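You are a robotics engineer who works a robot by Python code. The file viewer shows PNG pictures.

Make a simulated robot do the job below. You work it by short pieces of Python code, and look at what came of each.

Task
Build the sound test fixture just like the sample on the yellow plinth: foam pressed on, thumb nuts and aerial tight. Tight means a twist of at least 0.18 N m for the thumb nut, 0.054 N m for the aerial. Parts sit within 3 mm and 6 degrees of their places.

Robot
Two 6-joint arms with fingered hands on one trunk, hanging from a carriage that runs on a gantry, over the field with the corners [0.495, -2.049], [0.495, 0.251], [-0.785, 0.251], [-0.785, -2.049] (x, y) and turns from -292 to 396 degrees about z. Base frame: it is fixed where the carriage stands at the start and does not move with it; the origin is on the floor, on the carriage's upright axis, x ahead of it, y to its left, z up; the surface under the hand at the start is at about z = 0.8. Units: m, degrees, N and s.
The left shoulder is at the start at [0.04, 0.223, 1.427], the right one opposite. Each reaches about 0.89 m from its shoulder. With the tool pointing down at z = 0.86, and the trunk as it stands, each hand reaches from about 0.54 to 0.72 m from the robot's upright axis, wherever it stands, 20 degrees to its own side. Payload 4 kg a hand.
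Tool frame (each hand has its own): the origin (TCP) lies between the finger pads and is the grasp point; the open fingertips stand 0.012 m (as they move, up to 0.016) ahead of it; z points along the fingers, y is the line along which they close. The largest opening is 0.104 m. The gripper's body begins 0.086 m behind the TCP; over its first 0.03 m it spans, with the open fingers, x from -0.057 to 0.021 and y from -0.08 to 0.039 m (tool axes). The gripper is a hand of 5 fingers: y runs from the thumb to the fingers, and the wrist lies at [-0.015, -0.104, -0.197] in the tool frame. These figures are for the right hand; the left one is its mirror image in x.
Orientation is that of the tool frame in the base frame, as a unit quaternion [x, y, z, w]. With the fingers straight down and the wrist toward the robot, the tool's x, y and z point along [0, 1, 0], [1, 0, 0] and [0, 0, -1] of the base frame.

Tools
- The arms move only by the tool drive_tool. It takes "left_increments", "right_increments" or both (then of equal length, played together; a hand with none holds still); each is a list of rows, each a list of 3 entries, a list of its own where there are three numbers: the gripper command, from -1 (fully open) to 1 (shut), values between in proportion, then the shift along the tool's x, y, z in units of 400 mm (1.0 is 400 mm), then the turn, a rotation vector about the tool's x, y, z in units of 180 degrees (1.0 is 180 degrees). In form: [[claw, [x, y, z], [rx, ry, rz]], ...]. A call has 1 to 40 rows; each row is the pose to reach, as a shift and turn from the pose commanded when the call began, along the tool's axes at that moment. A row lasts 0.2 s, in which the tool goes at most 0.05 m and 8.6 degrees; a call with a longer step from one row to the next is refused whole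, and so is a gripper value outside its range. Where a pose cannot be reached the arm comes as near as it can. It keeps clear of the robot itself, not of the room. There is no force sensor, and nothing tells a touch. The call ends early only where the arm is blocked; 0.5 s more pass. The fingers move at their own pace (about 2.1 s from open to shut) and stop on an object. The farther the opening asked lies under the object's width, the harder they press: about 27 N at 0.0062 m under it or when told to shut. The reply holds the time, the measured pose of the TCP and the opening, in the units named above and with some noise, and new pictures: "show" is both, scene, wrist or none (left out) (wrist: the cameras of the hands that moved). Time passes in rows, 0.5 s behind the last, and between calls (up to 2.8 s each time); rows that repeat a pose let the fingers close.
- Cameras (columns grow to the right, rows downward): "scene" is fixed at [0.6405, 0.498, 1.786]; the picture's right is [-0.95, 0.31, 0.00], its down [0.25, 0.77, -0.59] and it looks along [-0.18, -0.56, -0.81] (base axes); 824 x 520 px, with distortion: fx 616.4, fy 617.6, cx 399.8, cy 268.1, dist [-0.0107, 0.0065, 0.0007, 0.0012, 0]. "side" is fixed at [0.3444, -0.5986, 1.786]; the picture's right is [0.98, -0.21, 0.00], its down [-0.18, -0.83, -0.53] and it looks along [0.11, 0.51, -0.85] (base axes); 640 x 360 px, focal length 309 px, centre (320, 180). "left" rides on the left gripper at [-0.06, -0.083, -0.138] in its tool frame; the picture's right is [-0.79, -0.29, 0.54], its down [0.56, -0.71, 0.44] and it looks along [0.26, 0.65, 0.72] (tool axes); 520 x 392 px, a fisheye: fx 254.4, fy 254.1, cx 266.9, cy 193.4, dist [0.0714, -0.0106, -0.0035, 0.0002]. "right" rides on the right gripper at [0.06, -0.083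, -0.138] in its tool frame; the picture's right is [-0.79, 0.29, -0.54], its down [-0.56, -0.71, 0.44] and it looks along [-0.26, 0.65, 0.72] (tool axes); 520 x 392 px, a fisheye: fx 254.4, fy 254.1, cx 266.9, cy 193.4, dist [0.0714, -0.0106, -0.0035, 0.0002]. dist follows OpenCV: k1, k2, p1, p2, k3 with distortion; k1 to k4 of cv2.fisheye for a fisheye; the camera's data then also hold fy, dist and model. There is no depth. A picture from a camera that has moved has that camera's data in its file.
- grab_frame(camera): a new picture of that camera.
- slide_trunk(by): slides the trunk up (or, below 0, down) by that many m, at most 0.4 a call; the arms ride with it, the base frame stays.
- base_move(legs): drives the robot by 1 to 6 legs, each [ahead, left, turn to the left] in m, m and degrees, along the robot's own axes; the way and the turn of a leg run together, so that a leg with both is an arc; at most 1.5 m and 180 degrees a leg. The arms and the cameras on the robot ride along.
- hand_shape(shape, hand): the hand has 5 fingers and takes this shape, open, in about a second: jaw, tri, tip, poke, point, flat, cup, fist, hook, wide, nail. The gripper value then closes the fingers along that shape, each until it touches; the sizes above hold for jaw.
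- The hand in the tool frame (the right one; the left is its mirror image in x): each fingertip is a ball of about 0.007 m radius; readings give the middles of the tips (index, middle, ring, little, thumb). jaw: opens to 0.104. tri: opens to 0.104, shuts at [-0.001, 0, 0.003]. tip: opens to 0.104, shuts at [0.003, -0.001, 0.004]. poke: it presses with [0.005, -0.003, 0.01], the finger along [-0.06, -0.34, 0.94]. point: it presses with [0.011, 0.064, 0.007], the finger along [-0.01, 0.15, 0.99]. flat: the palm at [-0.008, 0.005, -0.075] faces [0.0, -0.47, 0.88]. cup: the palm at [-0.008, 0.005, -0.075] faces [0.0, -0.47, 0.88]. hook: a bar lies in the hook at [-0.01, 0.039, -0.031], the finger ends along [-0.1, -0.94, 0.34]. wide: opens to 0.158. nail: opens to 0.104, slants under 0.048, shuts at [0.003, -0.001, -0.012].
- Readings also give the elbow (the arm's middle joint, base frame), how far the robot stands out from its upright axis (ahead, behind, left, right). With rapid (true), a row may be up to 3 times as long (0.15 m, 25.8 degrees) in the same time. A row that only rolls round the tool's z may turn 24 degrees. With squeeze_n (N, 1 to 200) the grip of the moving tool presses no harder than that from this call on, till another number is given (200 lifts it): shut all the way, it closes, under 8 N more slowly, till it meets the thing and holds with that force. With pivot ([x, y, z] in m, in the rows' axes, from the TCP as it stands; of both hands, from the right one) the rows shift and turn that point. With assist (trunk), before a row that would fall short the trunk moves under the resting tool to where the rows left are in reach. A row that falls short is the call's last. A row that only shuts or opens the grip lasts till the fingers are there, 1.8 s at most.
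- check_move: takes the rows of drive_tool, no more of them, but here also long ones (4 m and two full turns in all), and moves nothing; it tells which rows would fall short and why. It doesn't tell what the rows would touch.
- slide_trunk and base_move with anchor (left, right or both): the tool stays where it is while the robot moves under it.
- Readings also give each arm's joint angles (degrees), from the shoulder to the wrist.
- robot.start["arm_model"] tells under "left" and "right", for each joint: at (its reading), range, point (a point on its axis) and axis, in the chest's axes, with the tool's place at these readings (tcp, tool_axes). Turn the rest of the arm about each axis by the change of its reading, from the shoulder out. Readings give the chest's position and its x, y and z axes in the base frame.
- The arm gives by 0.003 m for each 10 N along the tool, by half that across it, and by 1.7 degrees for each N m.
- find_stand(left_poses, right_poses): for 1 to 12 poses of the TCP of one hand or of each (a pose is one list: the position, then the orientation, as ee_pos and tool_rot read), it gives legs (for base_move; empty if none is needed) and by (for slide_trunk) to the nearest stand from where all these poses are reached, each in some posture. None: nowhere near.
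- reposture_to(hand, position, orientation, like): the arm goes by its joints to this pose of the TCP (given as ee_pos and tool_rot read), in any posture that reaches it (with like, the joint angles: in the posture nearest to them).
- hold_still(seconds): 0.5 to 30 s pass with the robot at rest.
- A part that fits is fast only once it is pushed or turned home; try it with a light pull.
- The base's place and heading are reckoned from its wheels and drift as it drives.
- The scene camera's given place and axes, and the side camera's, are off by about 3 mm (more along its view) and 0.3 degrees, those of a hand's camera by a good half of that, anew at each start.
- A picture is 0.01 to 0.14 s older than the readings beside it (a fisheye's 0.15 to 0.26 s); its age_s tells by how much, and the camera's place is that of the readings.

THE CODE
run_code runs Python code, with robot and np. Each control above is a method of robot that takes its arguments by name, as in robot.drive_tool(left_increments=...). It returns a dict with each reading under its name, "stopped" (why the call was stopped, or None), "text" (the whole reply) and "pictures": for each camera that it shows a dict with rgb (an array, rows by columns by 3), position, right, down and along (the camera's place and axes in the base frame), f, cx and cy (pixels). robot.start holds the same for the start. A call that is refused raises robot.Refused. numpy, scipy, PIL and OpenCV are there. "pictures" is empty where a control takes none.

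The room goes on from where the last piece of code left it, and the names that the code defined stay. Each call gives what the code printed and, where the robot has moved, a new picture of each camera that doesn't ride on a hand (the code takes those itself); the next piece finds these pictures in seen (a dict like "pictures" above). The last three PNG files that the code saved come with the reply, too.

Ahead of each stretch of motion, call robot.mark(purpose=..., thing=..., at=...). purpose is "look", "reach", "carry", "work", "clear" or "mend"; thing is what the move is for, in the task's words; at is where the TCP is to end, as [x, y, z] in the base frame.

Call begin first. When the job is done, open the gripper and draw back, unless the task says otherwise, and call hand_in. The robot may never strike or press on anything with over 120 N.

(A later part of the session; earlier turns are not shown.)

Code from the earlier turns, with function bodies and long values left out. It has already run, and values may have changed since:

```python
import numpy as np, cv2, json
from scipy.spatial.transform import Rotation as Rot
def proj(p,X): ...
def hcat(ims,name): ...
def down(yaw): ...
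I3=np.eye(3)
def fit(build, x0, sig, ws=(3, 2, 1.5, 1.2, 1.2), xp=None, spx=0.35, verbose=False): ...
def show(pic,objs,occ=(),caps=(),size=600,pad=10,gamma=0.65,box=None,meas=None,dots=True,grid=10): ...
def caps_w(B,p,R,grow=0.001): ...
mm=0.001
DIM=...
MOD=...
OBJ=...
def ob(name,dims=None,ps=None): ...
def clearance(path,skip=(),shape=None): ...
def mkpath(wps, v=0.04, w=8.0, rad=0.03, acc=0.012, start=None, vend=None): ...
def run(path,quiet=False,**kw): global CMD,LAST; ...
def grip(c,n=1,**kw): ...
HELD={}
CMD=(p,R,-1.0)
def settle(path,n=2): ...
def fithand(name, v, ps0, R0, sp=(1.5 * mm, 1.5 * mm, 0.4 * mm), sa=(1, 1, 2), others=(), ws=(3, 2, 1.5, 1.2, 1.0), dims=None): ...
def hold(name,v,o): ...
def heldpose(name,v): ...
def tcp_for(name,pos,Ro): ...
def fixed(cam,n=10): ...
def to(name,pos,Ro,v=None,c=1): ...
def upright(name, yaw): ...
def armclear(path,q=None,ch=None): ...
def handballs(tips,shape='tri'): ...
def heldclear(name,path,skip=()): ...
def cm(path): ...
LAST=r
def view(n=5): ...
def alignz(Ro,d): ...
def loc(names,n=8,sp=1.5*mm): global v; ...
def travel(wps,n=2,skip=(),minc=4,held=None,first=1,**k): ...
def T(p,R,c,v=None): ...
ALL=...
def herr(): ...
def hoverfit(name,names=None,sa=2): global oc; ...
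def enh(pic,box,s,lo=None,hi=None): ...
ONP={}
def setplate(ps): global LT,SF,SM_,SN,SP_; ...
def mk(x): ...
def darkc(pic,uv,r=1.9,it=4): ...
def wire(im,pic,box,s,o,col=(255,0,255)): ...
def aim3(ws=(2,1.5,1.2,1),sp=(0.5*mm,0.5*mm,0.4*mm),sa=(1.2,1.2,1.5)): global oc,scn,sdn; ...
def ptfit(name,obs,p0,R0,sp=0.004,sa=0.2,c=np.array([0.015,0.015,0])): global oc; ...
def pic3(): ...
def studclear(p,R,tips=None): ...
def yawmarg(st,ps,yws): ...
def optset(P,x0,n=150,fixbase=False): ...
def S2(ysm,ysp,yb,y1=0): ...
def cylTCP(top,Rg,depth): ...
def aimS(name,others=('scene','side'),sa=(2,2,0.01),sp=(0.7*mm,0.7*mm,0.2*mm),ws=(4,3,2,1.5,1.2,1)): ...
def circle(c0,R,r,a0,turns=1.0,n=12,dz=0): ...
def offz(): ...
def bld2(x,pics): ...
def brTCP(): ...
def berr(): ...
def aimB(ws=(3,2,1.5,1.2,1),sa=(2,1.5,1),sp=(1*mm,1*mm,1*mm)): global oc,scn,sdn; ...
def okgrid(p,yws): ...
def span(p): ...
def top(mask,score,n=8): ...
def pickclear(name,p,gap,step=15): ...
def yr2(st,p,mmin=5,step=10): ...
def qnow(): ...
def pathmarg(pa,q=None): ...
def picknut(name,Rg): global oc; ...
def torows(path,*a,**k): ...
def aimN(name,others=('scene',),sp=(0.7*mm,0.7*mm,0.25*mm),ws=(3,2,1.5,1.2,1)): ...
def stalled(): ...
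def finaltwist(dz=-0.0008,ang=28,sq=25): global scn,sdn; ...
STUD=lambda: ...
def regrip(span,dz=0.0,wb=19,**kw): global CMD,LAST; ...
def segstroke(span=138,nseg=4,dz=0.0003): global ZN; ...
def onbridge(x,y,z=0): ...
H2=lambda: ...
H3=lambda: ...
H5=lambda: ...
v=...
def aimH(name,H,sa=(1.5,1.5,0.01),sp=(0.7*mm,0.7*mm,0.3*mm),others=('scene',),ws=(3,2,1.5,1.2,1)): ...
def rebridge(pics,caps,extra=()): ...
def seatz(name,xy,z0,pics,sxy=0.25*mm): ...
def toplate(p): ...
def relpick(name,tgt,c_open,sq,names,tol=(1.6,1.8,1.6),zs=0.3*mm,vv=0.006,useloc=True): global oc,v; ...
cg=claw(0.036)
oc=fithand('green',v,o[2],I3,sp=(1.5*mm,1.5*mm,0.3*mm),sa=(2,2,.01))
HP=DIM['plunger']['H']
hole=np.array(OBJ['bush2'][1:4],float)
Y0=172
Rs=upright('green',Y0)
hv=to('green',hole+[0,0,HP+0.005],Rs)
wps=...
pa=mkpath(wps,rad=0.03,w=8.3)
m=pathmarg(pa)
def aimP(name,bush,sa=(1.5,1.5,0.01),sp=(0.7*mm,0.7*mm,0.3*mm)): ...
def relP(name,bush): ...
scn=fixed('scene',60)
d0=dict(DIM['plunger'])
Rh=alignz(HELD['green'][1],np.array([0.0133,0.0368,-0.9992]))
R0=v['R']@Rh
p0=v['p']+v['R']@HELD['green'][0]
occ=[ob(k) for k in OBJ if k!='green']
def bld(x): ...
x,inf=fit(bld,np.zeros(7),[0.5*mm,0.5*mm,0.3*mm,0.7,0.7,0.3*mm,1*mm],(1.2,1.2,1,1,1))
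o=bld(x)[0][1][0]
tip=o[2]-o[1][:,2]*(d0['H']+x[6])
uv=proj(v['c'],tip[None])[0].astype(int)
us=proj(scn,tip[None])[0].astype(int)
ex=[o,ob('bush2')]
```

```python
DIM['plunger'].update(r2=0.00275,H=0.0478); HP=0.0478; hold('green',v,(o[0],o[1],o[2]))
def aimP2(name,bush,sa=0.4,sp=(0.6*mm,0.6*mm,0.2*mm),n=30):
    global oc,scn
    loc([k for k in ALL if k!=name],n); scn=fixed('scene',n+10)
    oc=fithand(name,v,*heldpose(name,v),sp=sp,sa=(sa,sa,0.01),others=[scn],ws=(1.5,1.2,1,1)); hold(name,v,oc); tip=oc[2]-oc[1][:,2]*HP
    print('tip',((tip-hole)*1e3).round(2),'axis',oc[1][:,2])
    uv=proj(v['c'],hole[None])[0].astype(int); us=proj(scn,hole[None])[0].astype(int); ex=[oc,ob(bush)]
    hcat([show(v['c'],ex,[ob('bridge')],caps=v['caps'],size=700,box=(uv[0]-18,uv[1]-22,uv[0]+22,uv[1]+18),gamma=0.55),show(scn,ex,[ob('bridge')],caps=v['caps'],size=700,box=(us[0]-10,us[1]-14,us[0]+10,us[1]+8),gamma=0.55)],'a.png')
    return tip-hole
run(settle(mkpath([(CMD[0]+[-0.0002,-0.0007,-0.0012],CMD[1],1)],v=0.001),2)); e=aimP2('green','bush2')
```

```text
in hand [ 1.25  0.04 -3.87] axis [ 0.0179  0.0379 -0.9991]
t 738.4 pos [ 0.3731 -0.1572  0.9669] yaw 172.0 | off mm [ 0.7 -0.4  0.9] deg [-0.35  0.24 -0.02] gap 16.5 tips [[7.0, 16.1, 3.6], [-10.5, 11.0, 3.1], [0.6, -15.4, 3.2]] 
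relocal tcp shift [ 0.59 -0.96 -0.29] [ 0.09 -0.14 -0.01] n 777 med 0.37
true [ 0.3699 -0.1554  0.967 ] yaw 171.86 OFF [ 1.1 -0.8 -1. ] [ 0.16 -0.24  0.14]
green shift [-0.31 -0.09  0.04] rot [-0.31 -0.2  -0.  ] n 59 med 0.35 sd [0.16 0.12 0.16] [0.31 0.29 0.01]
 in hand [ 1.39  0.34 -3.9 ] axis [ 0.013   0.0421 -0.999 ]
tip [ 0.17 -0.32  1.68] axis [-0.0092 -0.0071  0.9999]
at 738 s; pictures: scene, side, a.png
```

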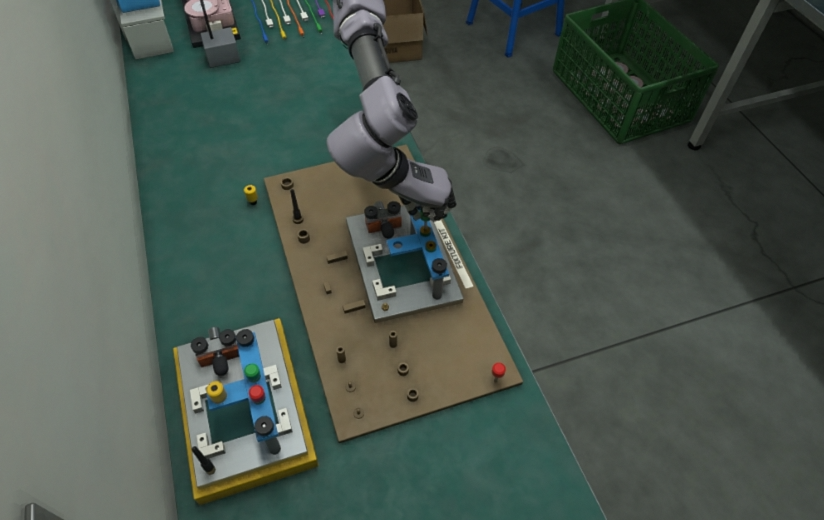

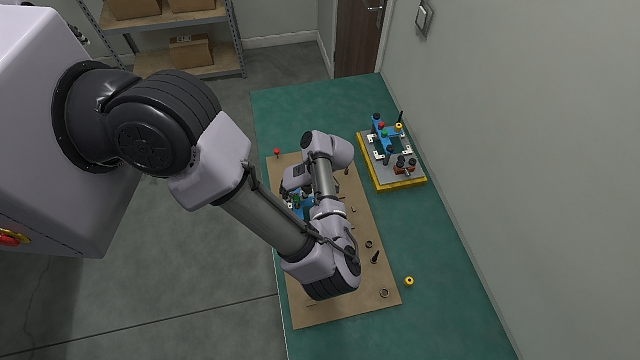

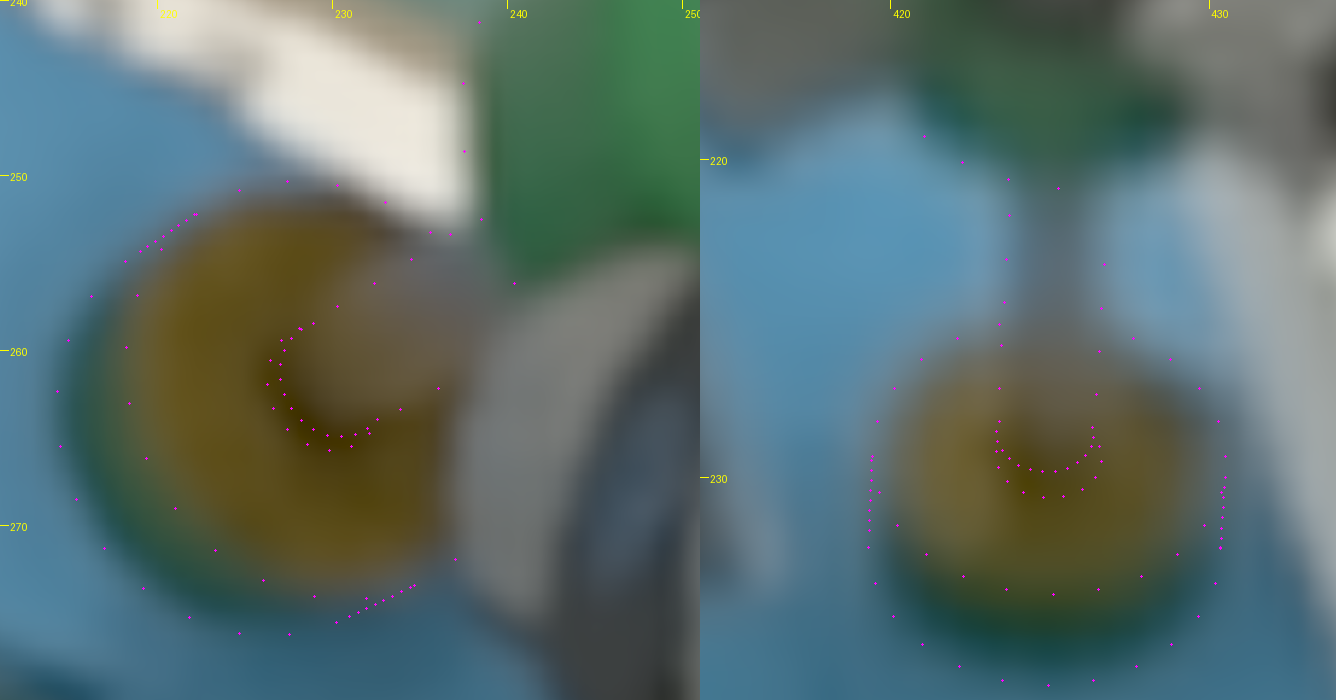

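```python
z0=v['p'][2]
run(settle(mkpath([(CMD[0]+[0.0001,0.0001,-0.0047],CMD[1],1)],v=0.0015),2)); e=aimP2('green','bush2',sa=1.0,sp=(0.6*mm,0.6*mm,0.4*mm)); print('went',(z0-v['p'][2])*1e3)
```

```text
t 739.7 pos [ 0.3726 -0.1559  0.9614] yaw 172.0 | off mm [0.1 0.8 0.1] deg [-0.27  0.15 -0.02] gap 16.6 tips [[7.0, 16.1, 3.6], [-10.5, 11.0, 3.1], [0.6, -15.4, 3.2]] 
relocal tcp shift [ 1.14 -0.22 -0.58] [ 0.04 -0.24  0.04] n 738 med 0.37
true [ 0.3698 -0.1546  0.962 ] yaw 171.86 OFF [ 1.3 -1.4 -0.6] [ 0.14 -0.29  0.13]
green shift [-0.09 -0.02  0.22] rot [-0.62  0.   -0.  ] n 41 med 0.18 sd [0.23 0.17 0.27] [0.47 0.47 0.01]
 in hand [ 1.42  0.43 -4.11] axis [ 0.0022  0.0436 -0.999 ]
tip [-0.04 -0.09 -3.14] axis [-0.0083  0.0036  1.    ]
went 5.032527599077019
at 740 s; pictures: scene, side, a.png
```

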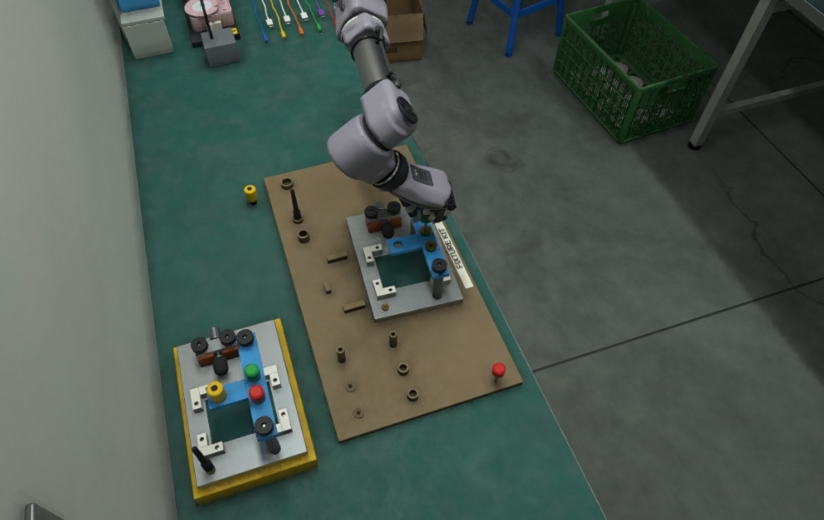

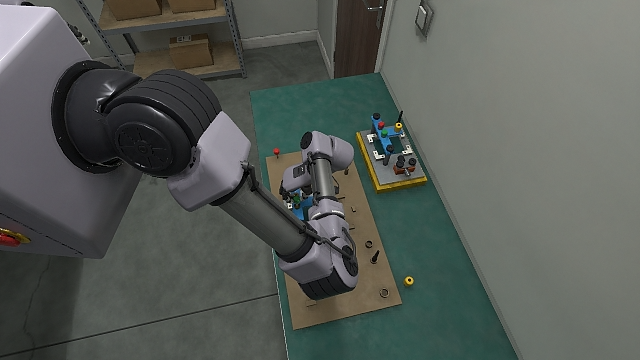

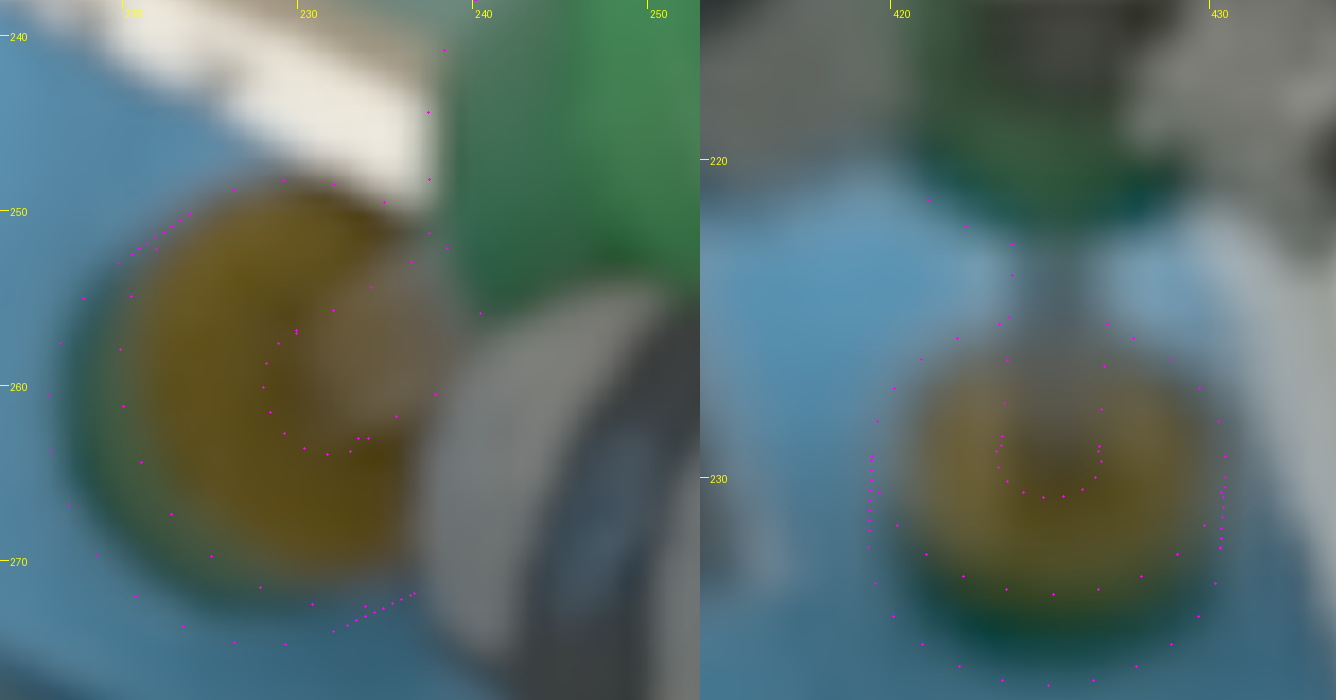

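```python
z0=v['p'][2]
run(settle(mkpath([(CMD[0]+[0.0005,0.0,-0.014],CMD[1],1)],v=0.004),1)); loc([k for k in ALL if k!='green'],10); print('went',(z0-v['p'][2])*1e3)
assert z0-v['p'][2]>0.012
top=heldpose('green',v)[0]; print((top-hole)*1e3)
dxy=np.clip((hole-top)[:2]*0.5,-0.0006,0.0006)
run(settle(mkpath([(CMD[0]+np.r_[dxy,hole[2]+0.0139+0.0005-top[2]],CMD[1],1)],v=0.004),2)); e=aimP2('green','bush2',sa=0.5,sp=(0.6*mm,0.6*mm,0.6*mm)); print('top over bush',(oc[2][2]-hole[2])*1e3,offz())
```

```text
t 740.8 pos [ 0.3729 -0.1576  0.9487] yaw 172.0 | off mm [-0.1 -0.9  1.4] deg [-0.27  0.15 -0.02] gap 16.0 tips [[7.0, 16.1, 3.6], [-10.0, 13.0, 4.0], [-1.4, -14.8, 2.8]] 
relocal tcp shift [1.07 0.43 0.29] [-0.08 -0.07  0.  ] n 722 med 0.43
true [ 0.3696 -0.1553  0.9505] yaw 171.84 OFF [ 1.9 -0.7 -3.1] [ 0.24 -0.31  0.15]
went 11.555791737836163
Traceback (most recent call last):
  File "code289", line 3, in <module>
    assert z0-v['p'][2]>0.012
           ^^^^^^^^^^^^^^^^^^
AssertionError
at 741 s; pictures: scene, side
```

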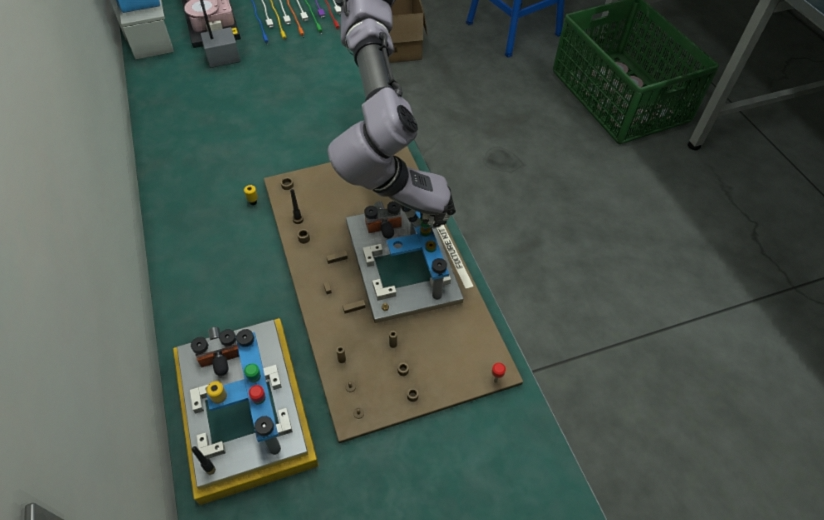

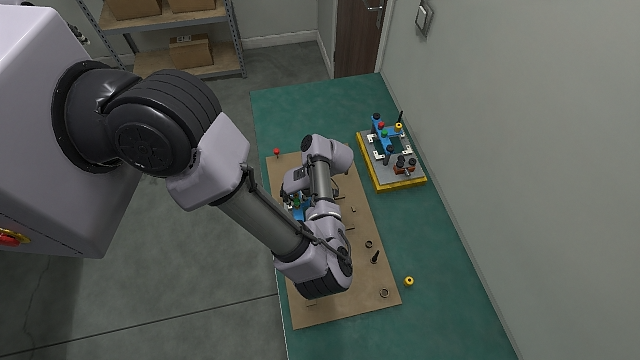

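```python
e=aimP2('green','bush2',sa=1.0,sp=(0.8*mm,0.8*mm,0.8*mm)); print('top',(oc[2]-hole)*1e3,offz())
hcat([show(v['c'],[oc,ob('bush2')],[ob('bridge')],caps=v['caps'],size=700,box=(215,220,285,280),gamma=0.55),show(scn,[oc,ob('bush2')],[ob('bridge')],caps=v['caps'],size=600,box=(412,210,440,240),gamma=0.55)],'a.png')
```

```text
relocal tcp shift [1.09 0.43 0.3 ] [-0.09 -0.06 -0.01] n 723 med 0.42
true [ 0.3697 -0.1553  0.9505] yaw 171.84 OFF [ 1.9 -0.7 -3.1] [ 0.25 -0.32  0.15]
green shift [0.13 0.25 0.03] rot [ 0.63 -0.53  0.  ] n 29 med 0.29 sd [0.31 0.22 0.38] [0.69 0.72 0.01]
 in hand [ 1.16  0.34 -4.15] axis [ 0.0144  0.0512 -0.9986]
tip [  0.37  -0.07 -14.65] axis [-0.0171 -0.0055  0.9998]
top [-0.4514 -0.3373 33.1438] 1.3786823291894734
at 741 s; pictures: a.png
```

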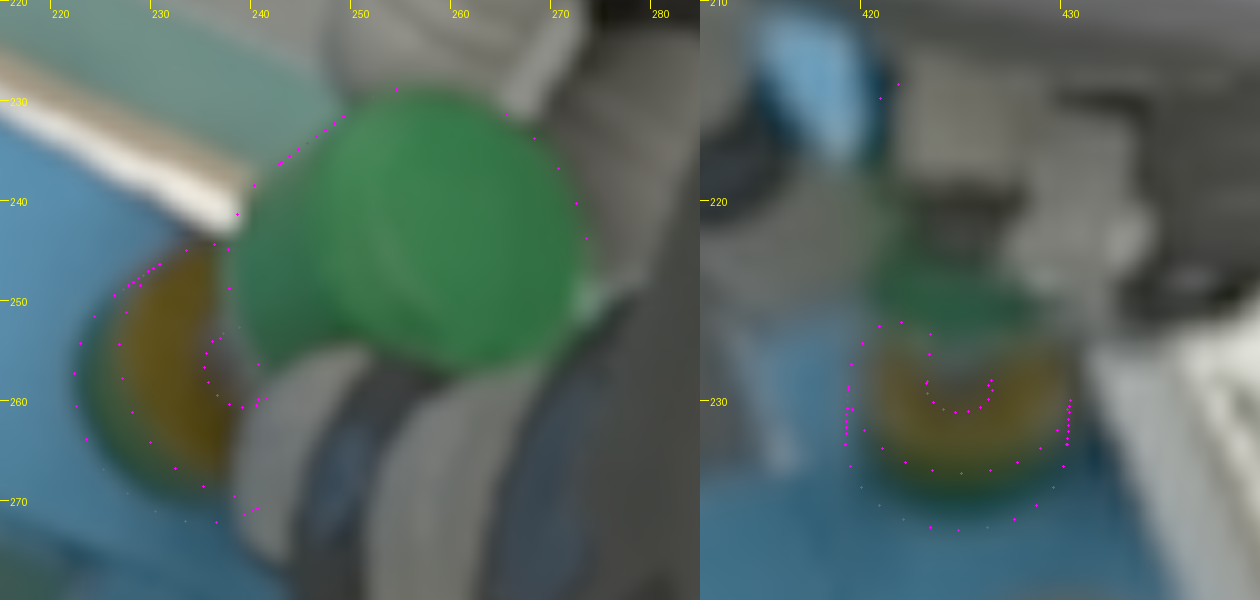

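```python
z0=v['p'][2]
run(settle(mkpath([(CMD[0]+[0.0002,0.0002,-0.0175],CMD[1],1)],v=0.004),2)); e=aimP2('green','bush2',sa=0.5,sp=(0.6*mm,0.6*mm,0.5*mm)); print('top',(oc[2]-hole)*1e3,offz(),'went',(z0-v['p'][2])*1e3)
hcat([show(v['c'],[oc,ob('bush2')],[ob('bridge')],caps=v['caps'],size=700,box=(215,220,285,280),gamma=0.55),show(scn,[oc,ob('bush2')],[ob('bridge')],caps=v['caps'],size=600,box=(412,210,440,240),gamma=0.55)],'a.png')
```

```text
t 742.3 pos [ 0.3723 -0.157   0.932 ] yaw 172.0 | off mm [-0.9 -0.5  2.2] deg [-0.27  0.15 -0.02] gap 16.5 tips [[7.0, 16.1, 3.6], [-10.3, 13.2, 2.4], [0.3, -14.5, 3.6]] 
relocal tcp shift [0.46 0.26 0.31] [ 0.09 -0.04  0.04] n 663 med 0.40
true [ 0.3704 -0.1553  0.9319] yaw 171.89 OFF [ 1.4 -0.5 -2. ] [ 0.17 -0.2   0.11]
green shift [-0.41 -0.16 -0.07] rot [0. 0. 0.] n 24 med 0.33 sd [0.28 0.2  0.35] [0.49 0.5  0.01]
 in hand [ 1.37  0.72 -4.06] axis [ 0.0144  0.0511 -0.9986]
tip [  0.75  -0.2  -33.28] axis [-0.019  -0.0069  0.9998]
top [-0.1567 -0.5335 14.5077] 2.1786823291894963 went 18.56313102388929
at 742 s; pictures: scene, side, a.png
```

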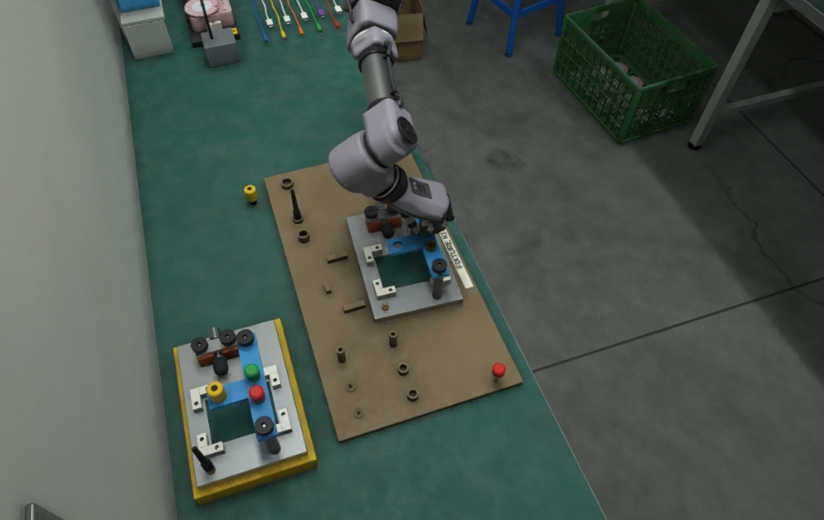

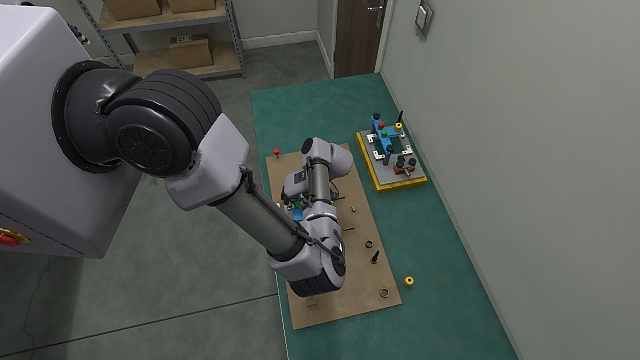

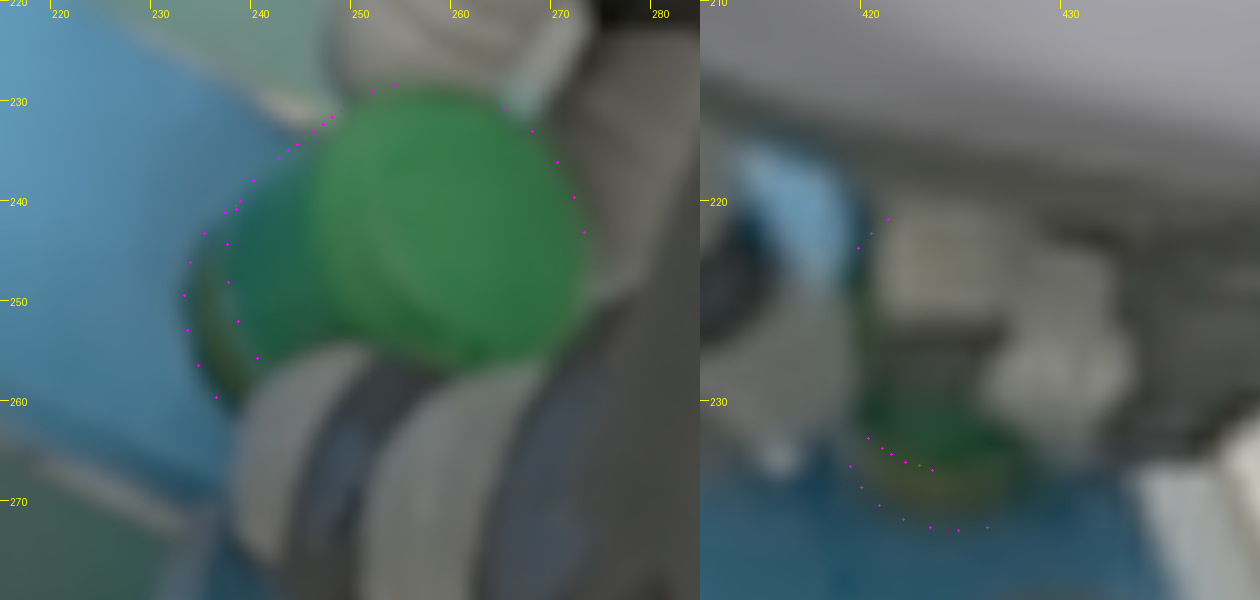

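```python
robot.mark(purpose='clear',thing='green plunger',at=(hole+[0,0,0.04]).tolist())
w=(CMD[0],CMD[1],cg); run([w,w],quiet=True)
HELD.pop('green'); OBJ['green'][1:4]=list(hole+[0,0,0.0139])
loc([k for k in ALL if k!='green'],20); scn=fixed('scene',25)
seatz('green',hole,hole[2]+0.0139,[v['c']]); pz=seatz('green',hole,hole[2]+0.0139,[v['c'],scn]); OBJ['green'][1:4]=list(pz)
hcat([show(v['c'],[ob('green'),ob('bush2')],[ob('bridge')],caps=v['caps'],size=700,box=(215,215,295,285),gamma=0.55),show(scn,[ob('green'),ob('bush2')],[ob('bridge')],caps=v['caps'],size=600,box=(412,215,440,245),gamma=0.55)],'a.png')
ONP['green']=(toplate(pz),0); setplate(OBJ['plate'][1:])
OFFP=np.array([1.8,-0.4,-2.4])*mm; OFFR=I3
for yw in (110,125,140):
    Rg=down(yw); pg=cylTCP(OBJ['red'][1:4],Rg,0.006)
    wps=[(CMD[0]+[0,0,0.03],CMD[1],cg),(np.array([0.35,0.0,0.96]),down((172+yw)/2),cg),T(pg+[0,-0.005,0.045],Rg,cg),T(pg+[0,0,0.018],Rg,cg,0.012)]
    pa=mkpath(wps,rad=0.025,w=8.3); c=clearance(pa[3:],('red',)); print(yw,len(pa),pathmarg(pa),cm(pa)[:40],c,armclear(pa)[0],clearance([(pg,Rg,cg)],('red',)),pathmarg(pa+[T(pg,Rg,cg)])[0],clearance(pa[:4]))
```

```text
relocal tcp shift [0.69 0.15 0.27] [ 0.06 -0.09  0.04] n 653 med 0.42
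true [ 0.3706 -0.1555  0.9316] yaw 171.87 OFF [ 1.2 -0.3 -1.7] [ 0.15 -0.24  0.12]
green top over bridge 21.70 sd 0.31 xy [-0.39 -0.45] n 32 med 0.26
green top over bridge 22.23 sd 0.26 xy [-0.03 -0.72] n 47 med 0.36
110 14 (10.2, 6.5, array([  8.4782,  -0.7643,  73.6262,  25.9731, -54.3141, -47.76  ])) every row is in reach {'nut3': np.float64(21.7), 'plate': np.float64(26.4), 'bush1': np.float64(30.5)} 107 {'stat': np.float64(38.3), 'nut3': np.float64(99.1), 'bridge': np.float64(104.7)} 10.2 {'green': np.float64(4.7), 'bush2': np.float64(11.4), 'bridge': np.float64(13.8)}
125 13 (12.7, 6.9, array([ 12.5838,   1.7147,  69.3538,  34.7579, -62.0485, -63.8465])) every row is in reach {'nut3': np.float64(21.7), 'plate': np.float64(27.3), 'bush1': np.float64(31.8)} 116 {'stat': np.float64(38.0), 'nut3': np.float64(86.7), 'bridge': np.float64(94.8)} 12.7 {'green': np.float64(4.8), 'bush2': np.float64(11.6), 'bridge': np.float64(14.1)}
140 13 (14.1, 8.0, array([ 17.9139,   3.0829,  62.4077,  39.7745, -69.7634, -78.8851])) every row is in reach {'nut3': np.float64(21.8), 'plate': np.float64(28.0), 'bush1': np.float64(32.4)} 126 {'stat': np.float64(38.0), 'nut3': np.float64(85.0), 'plate': np.float64(94.8)} 14.0 {'green': np.float64(4.8), 'bush2': np.float64(11.6), 'bridge': np.float64(14.1)}
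at 744 s; pictures: scene, side, a.png
```

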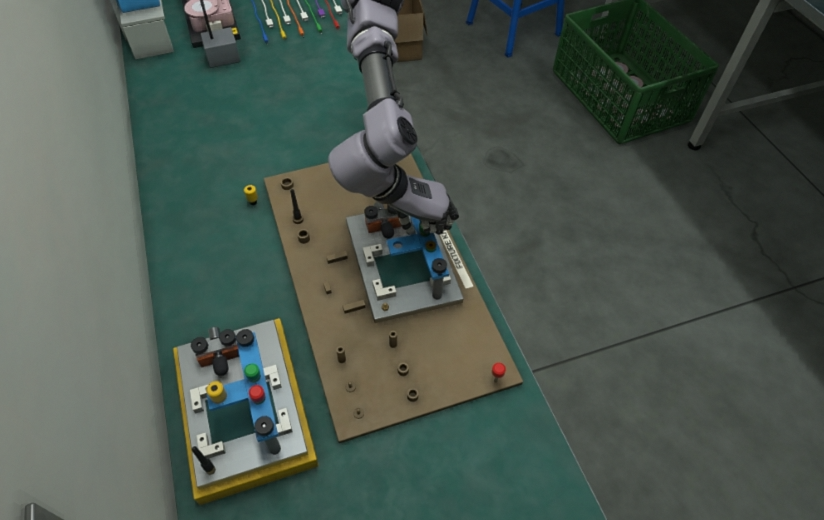

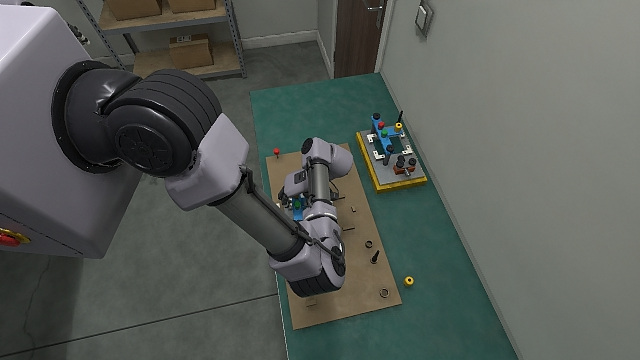

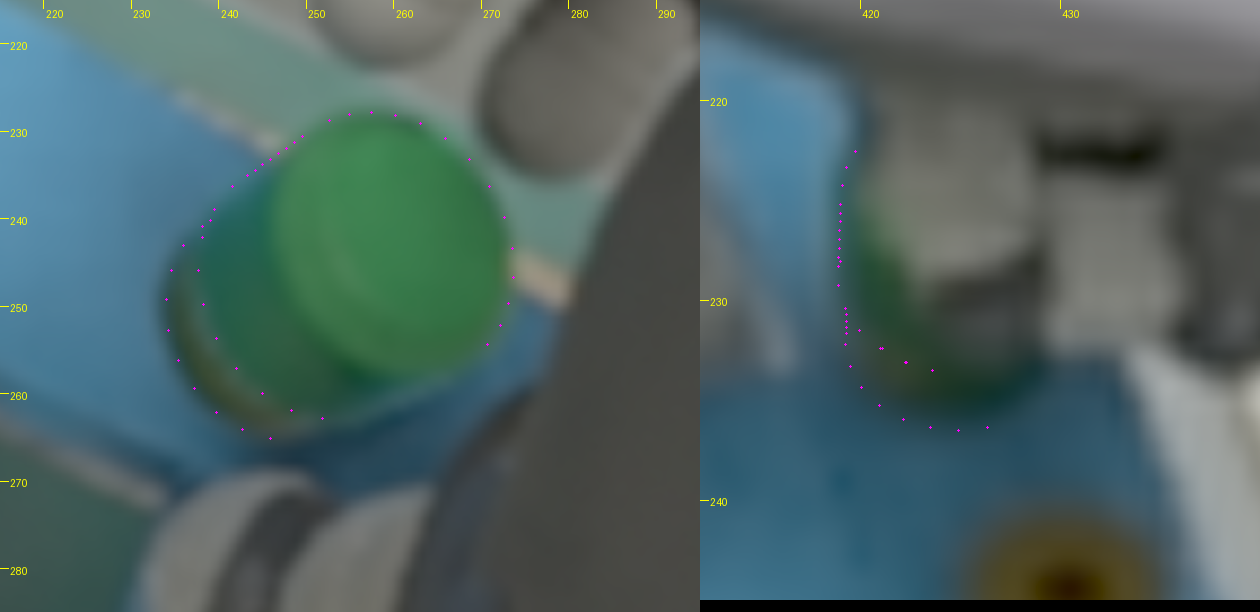

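```python
yw=135; Rg=down(yw); pg=cylTCP(OBJ['red'][1:4],Rg,0.0055)
wps=[(CMD[0]+[0,0,0.034],CMD[1],cg),(np.array([0.35,0.0,0.96]),down((172+yw)/2),cg),T(pg+[0,-0.005,0.045],Rg,cg),T(pg+[0,0,0.018],Rg,cg,0.012)]
robot.mark(purpose='reach',thing='red plunger',at=pg.tolist())
travel(wps,rad=0.022,w=8.3,skip=('red',),first=3,minc=8)
im=hoverfit('red',sa=0.01); print((v['p']-pg)*1e3, OBJ['red'])
o1=fithand('red',v,np.array(OBJ['red'][1:4]),I3,sp=(3*mm,3*mm,4*mm),sa=(.01,.01,.01)); print(o1[2], (v['R'].T@(o1[2]-v['p'])*1e3).round(2), (v['R'].T@(np.array(OBJ['red'][1:4],float)-v['p'])*1e3).round(2))
hcat([im,show(v['c'],[ob('red')],caps=v['caps'],size=600,pad=25,gamma=0.6)],'a.png')
```

```text
rows 15 every row is in reach hand {'nut3': 23.1, 'plate': 28.6, 'bush1': 33.6} held None arm 125 step 8.0 q [16.0, 3.0, 65.0, 38.0, -67.0, -74.0]
t 747.1 pos [0.3381 0.1122 0.881 ] yaw 135.0 | off mm [ 0.3 -1.2  2.1] deg [0.06 0.15 0.03] gap 37.0 tips [[7.2, 24.9, 3.8], [-9.8, 25.2, 4.5], [0.0, -25.0, 3.4]] 
relocal tcp shift [0. 0. 0.] [0. 0. 0.] n 0 med 9.00
true [0.3349 0.1154 0.8817] yaw 135.01 OFF [ 2.2 -0.6 -2.8] [-0.02 -0.05 -0.01]
red shift [-0.43 -2.04 -0.04] rot [ 0. -0. -0.] n 47 med 0.25 sd [0.08 0.16 0.19] [0.01 0.01 0.01]
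[-0.4127  0.2056 18.3993] ['plunger', np.float64(0.3362887784738152), np.float64(0.11385184639751245), np.float64(0.8652941662965163), 0.000482841060848095]
red shift [-0.1   0.35 -0.6 ] rot [-0. -0. -0.] n 47 med 0.24 sd [0.15 0.54 0.85] [0.01 0.01 0.01]
[0.3362 0.1142 0.8647] [-0.09 -1.78 17.04] [ 0.09 -2.09 16.44]
at 747 s; pictures: scene, side, a.png
```

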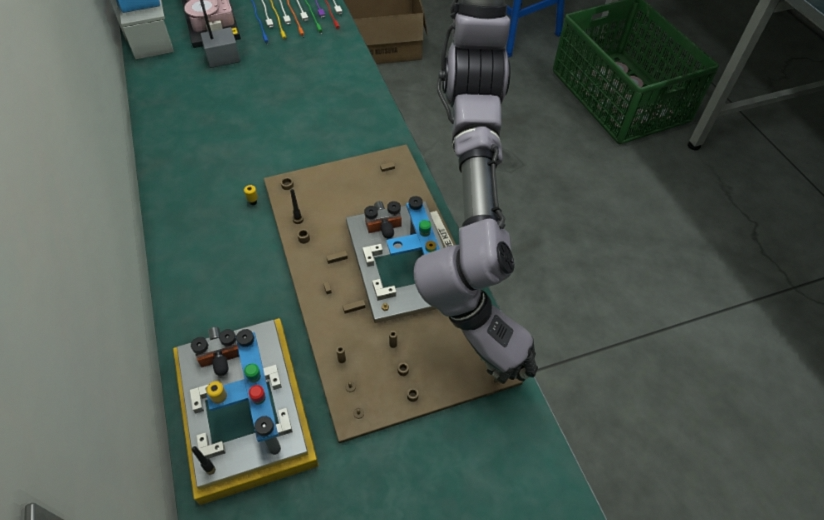

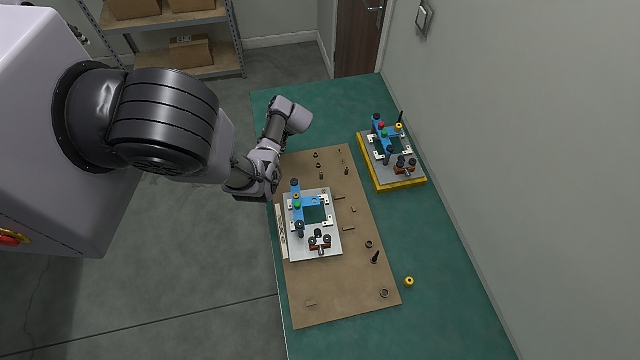

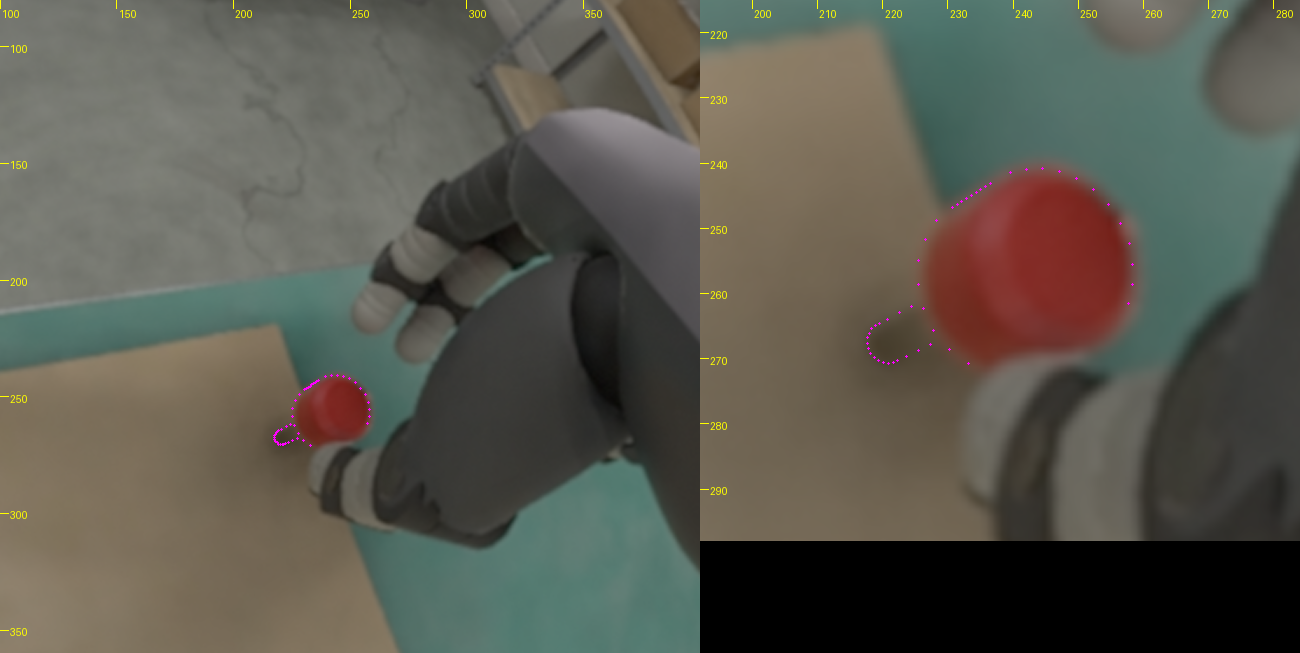

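```python
OBJ['red'][1:4]=list(v['p']+v['R']@(np.array([-0.25,-1.55,17.4])*mm))
relpick('red',np.array([-0.9,-0.6,-2.8])*mm,cg,8,ALL,tol=(1.4,1.6,2.0),zs=0.6*mm,useloc=False)
```

```text
move [  0.2  -1.1 -20.2]
red shift [0.27 0.46 0.19] rot [-0. -0. -0.] n 46 med 0.34 sd [0.12 0.35 0.48] [0.01 0.01 0.01]
in tool [-1.59 -0.91 -4.98]
red shift [-0.23 -1.17 -0.  ] rot [ 0. -0.  0.] n 17 med 0.20 sd [0.27 1.11 0.59] [0.01 0.01 0.01]
in tool [ 0.63 -3.4  -1.48]
Traceback (most recent call last):
  File "code294", line 2, in <module>
    relpick('red',np.array([-0.9,-0.6,-2.8])*mm,cg,8,ALL,tol=(1.4,1.6,2.0),zs=0.6*mm,useloc=False)
    ~~~~~~~^^^^^^^^^^^^^^^^^^^^^^^^^^^^^^^^^^^^^^^^^^^^^^^^^^^^^^^^^^^^^^^^^^^^^^^^^^^^^^^^^^^^^^^
  File "code272", line 10, in relpick
    assert it==0 and np.abs(e).max()<0.004,'off'
           ^^^^^^^^^^^^^^^^^^^^^^^^^^^^^^^
AssertionError: off
at 749 s; pictures: scene, side
```

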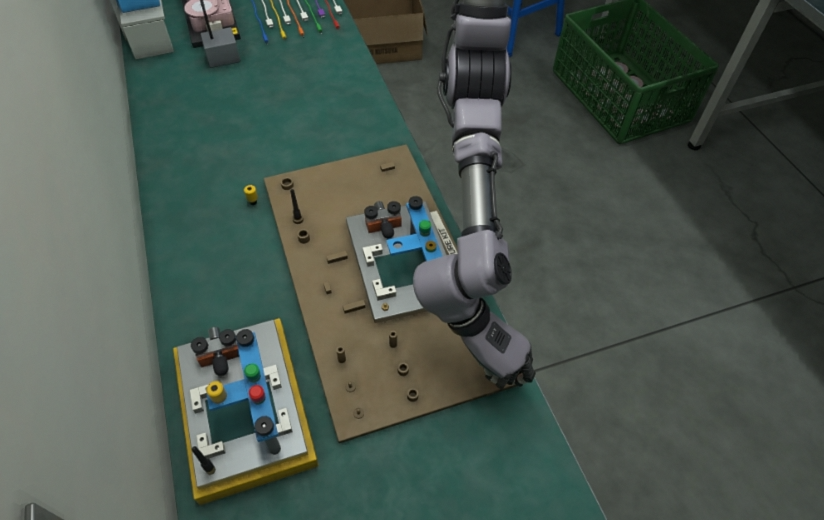

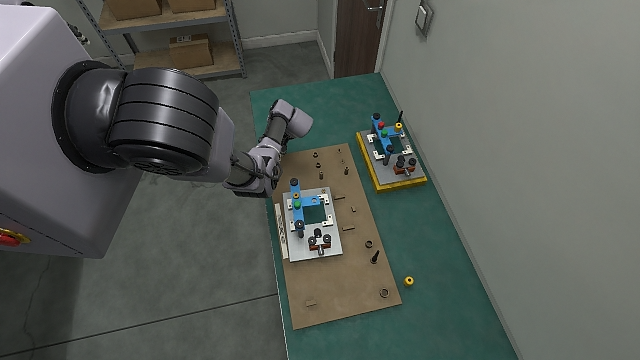

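```python
v=view(30); v['caps']=caps_w(handballs(v['tips']),v['p'],v['R'],0.0005)
for g in ((-1.1,-0.7,-3.4),(-1.1,-0.7,-2.0),(0,-2,-2.5)):
    o=fithand('red',v,v['p']+v['R']@(np.array(g)*mm),I3,sp=(2*mm,2*mm,1.5*mm),sa=(.01,.01,.01),ws=(4,3,2,1.5,1.2,1)); print('in tool',(v['R'].T@(o[2]-v['p'])*1e3).round(2))
show(v['c'],[o],caps=v['caps'],size=700,pad=20,gamma=0.6).save('a.png')
```

```text
red shift [0.27 0.28 0.57] rot [-0. -0. -0.] n 46 med 0.26 sd [0.13 0.47 0.65] [0.01 0.01 0.01]
in tool [-1.49 -0.69 -3.97]
red shift [0.17 0.72 1.4 ] rot [-0. -0. -0.] n 45 med 0.29 sd [0.14 0.51 0.69] [0.01 0.01 0.01]
in tool [-1.73 -0.3  -3.4 ]
red shift [0.11 2.02 1.41] rot [-0. -0. -0.] n 45 med 0.26 sd [0.13 0.47 0.65] [0.01 0.01 0.01]
in tool [-1.51 -0.65 -3.91]
at 749 s; pictures: a.png
```

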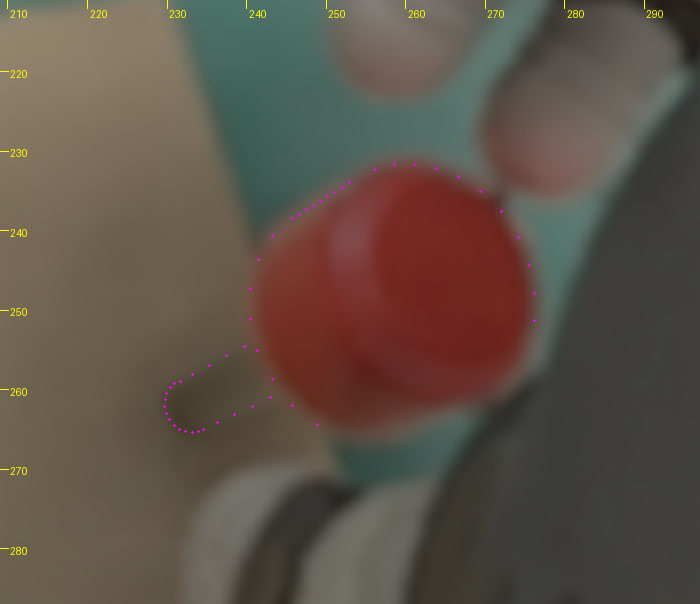

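```python
a=v['R'].T@(o[2]-v['p'])
grip(1,n=3,squeeze_n=8); v=view(30); v['caps']=caps_w(handballs(v['tips']),v['p'],v['R'],0.0005)
oc=fithand('red',v,v['p']+v['R']@a,I3,sp=(1.5*mm,1.5*mm,0.4*mm),sa=(1.5,1.5,.01),ws=(4,3,2,1.5,1.2,1)); hold('red',v,oc)
show(v['c'],[oc],caps=v['caps'],size=600,pad=15,gamma=0.6).save('b.png')
assert 0.012<LAST['right_finger_gap']<0.02
hole=np.array(OBJ['bush1'][1:4],float); Y0=172; Rs=upright('red',Y0); OFFP=np.array([1.3,-0.4,-1.4])*mm; OFFR=I3
hv=to('red',hole+[0,0,HP+0.005],Rs)
wps=[(CMD[0]+[0,0,0.045],CMD[1],1),(np.array([0.335,0.0,0.985]),down(152),1),(hv[0]+[-0.008,0.015,0.018],hv[1],1),(hv[0]+[0,0,0.010],hv[1],1),hv+(0.008,)]
pa=mkpath(wps,rad=0.03,w=8.3); hc=heldclear('red',pa[2:-3]); print(len(pa),pathmarg(pa),cm(pa)[:60],clearance(pa[2:]),hc)
m=pathmarg(pa); assert m[0]>4 and m[1]<22 and min(hc.values())>8
robot.mark(purpose='carry',thing='red plunger',at=tcp_for('red',hole+[0,0,0.014],Rs)[0].tolist())
travel(wps,rad=0.03,w=8.3,held='red',first=2,minc=5)
aimP('red','bush1'); e=aimP2('red','bush1')
```

```text
t 750.7 pos [0.3391 0.1122 0.8614] yaw 135.0 | off mm [ 0.6 -0.2  1.1] deg [-0.04  0.11  0.03] gap 15.7 tips [[7.7, 14.1, 3.6], [-10.0, 14.1, 4.5], [-0.4, -16.7, 2.9]] 
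red shift [ 0.98 -0.86 -0.14] rot [-1.11  1.32  0.  ] n 43 med 0.12 sd [0.13 0.33 0.39] [0.36 0.26 0.01]
 in hand [-1.59 -1.96 -3.77] axis [-0.0299 -0.0001 -0.9996]
12 (13.8, 10.1, array([-16.0111,  30.3377, 111.087 ,  66.0359, -89.9873, -88.909 ])) every row is in reach {'green': np.float64(31.8), 'bush1': np.float64(36.8), 'nut3': np.float64(39.8)} {'nut3': 14.8, 'plate': 22.8, 'bush1': 23.3}
rows 14 every row is in reach hand {'green': 31.8, 'bush1': 36.8, 'nut3': 39.8} held {'bush1': 3.6, 'bridge': 11.7, 'nut3': 14.8} arm 118 step 10.0 q [-16.0, 30.0, 111.0, 66.0, -90.0, -89.0]
t 753.9 pos [ 0.3716 -0.122   0.9711] yaw 172.1 | off mm [-0.9 -0.2  2. ] deg [0.01 0.36 0.14] gap 14.6 tips [[7.9, 14.3, 2.9], [-10.0, 14.1, 4.5], [-0.4, -16.7, 2.9]] 
relocal tcp shift [ 2.09 -0.5  -0.67] [0.04 0.13 0.11] n 819 med 0.36
true [ 0.37   -0.1196  0.9713] yaw 172.06 OFF [ 1.2 -1.5 -2.2] [ 0.09 -0.06 -0.06]
red shift [ 0.35  0.46 -0.3 ] rot [-0.84  1.61 -0.  ] n 64 med 0.27 sd [0.18 0.16 0.22] [0.32 0.29 0.01]
 in hand [-2.09 -2.24 -3.45] axis [-0.0483 -0.0258 -0.9985]
 part - seat mm [0.49 1.56 5.47] rot [-0.93  1.67  0.06]
 lower end - hole mm [-0.9   0.78  5.5 ]
relocal tcp shift [ 2.09 -0.51 -0.66] [0.04 0.13 0.11] n 820 med 0.36
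true [ 0.37   -0.1196  0.9713] yaw 172.06 OFF [ 1.2 -1.5 -2.2] [ 0.09 -0.06 -0.06]
red shift [-0.    0.07 -0.13] rot [-0.08  0.11  0.  ] n 66 med 0.27 sd [0.15 0.13 0.17] [0.25 0.24 0.01]
 in hand [-2.15 -2.23 -3.32] axis [-0.0499 -0.0275 -0.9984]
tip [-0.99  0.79  5.37] axis [0.031  0.0175 0.9994]
at 754 s; pictures: scene, side, b.png, a.png
```

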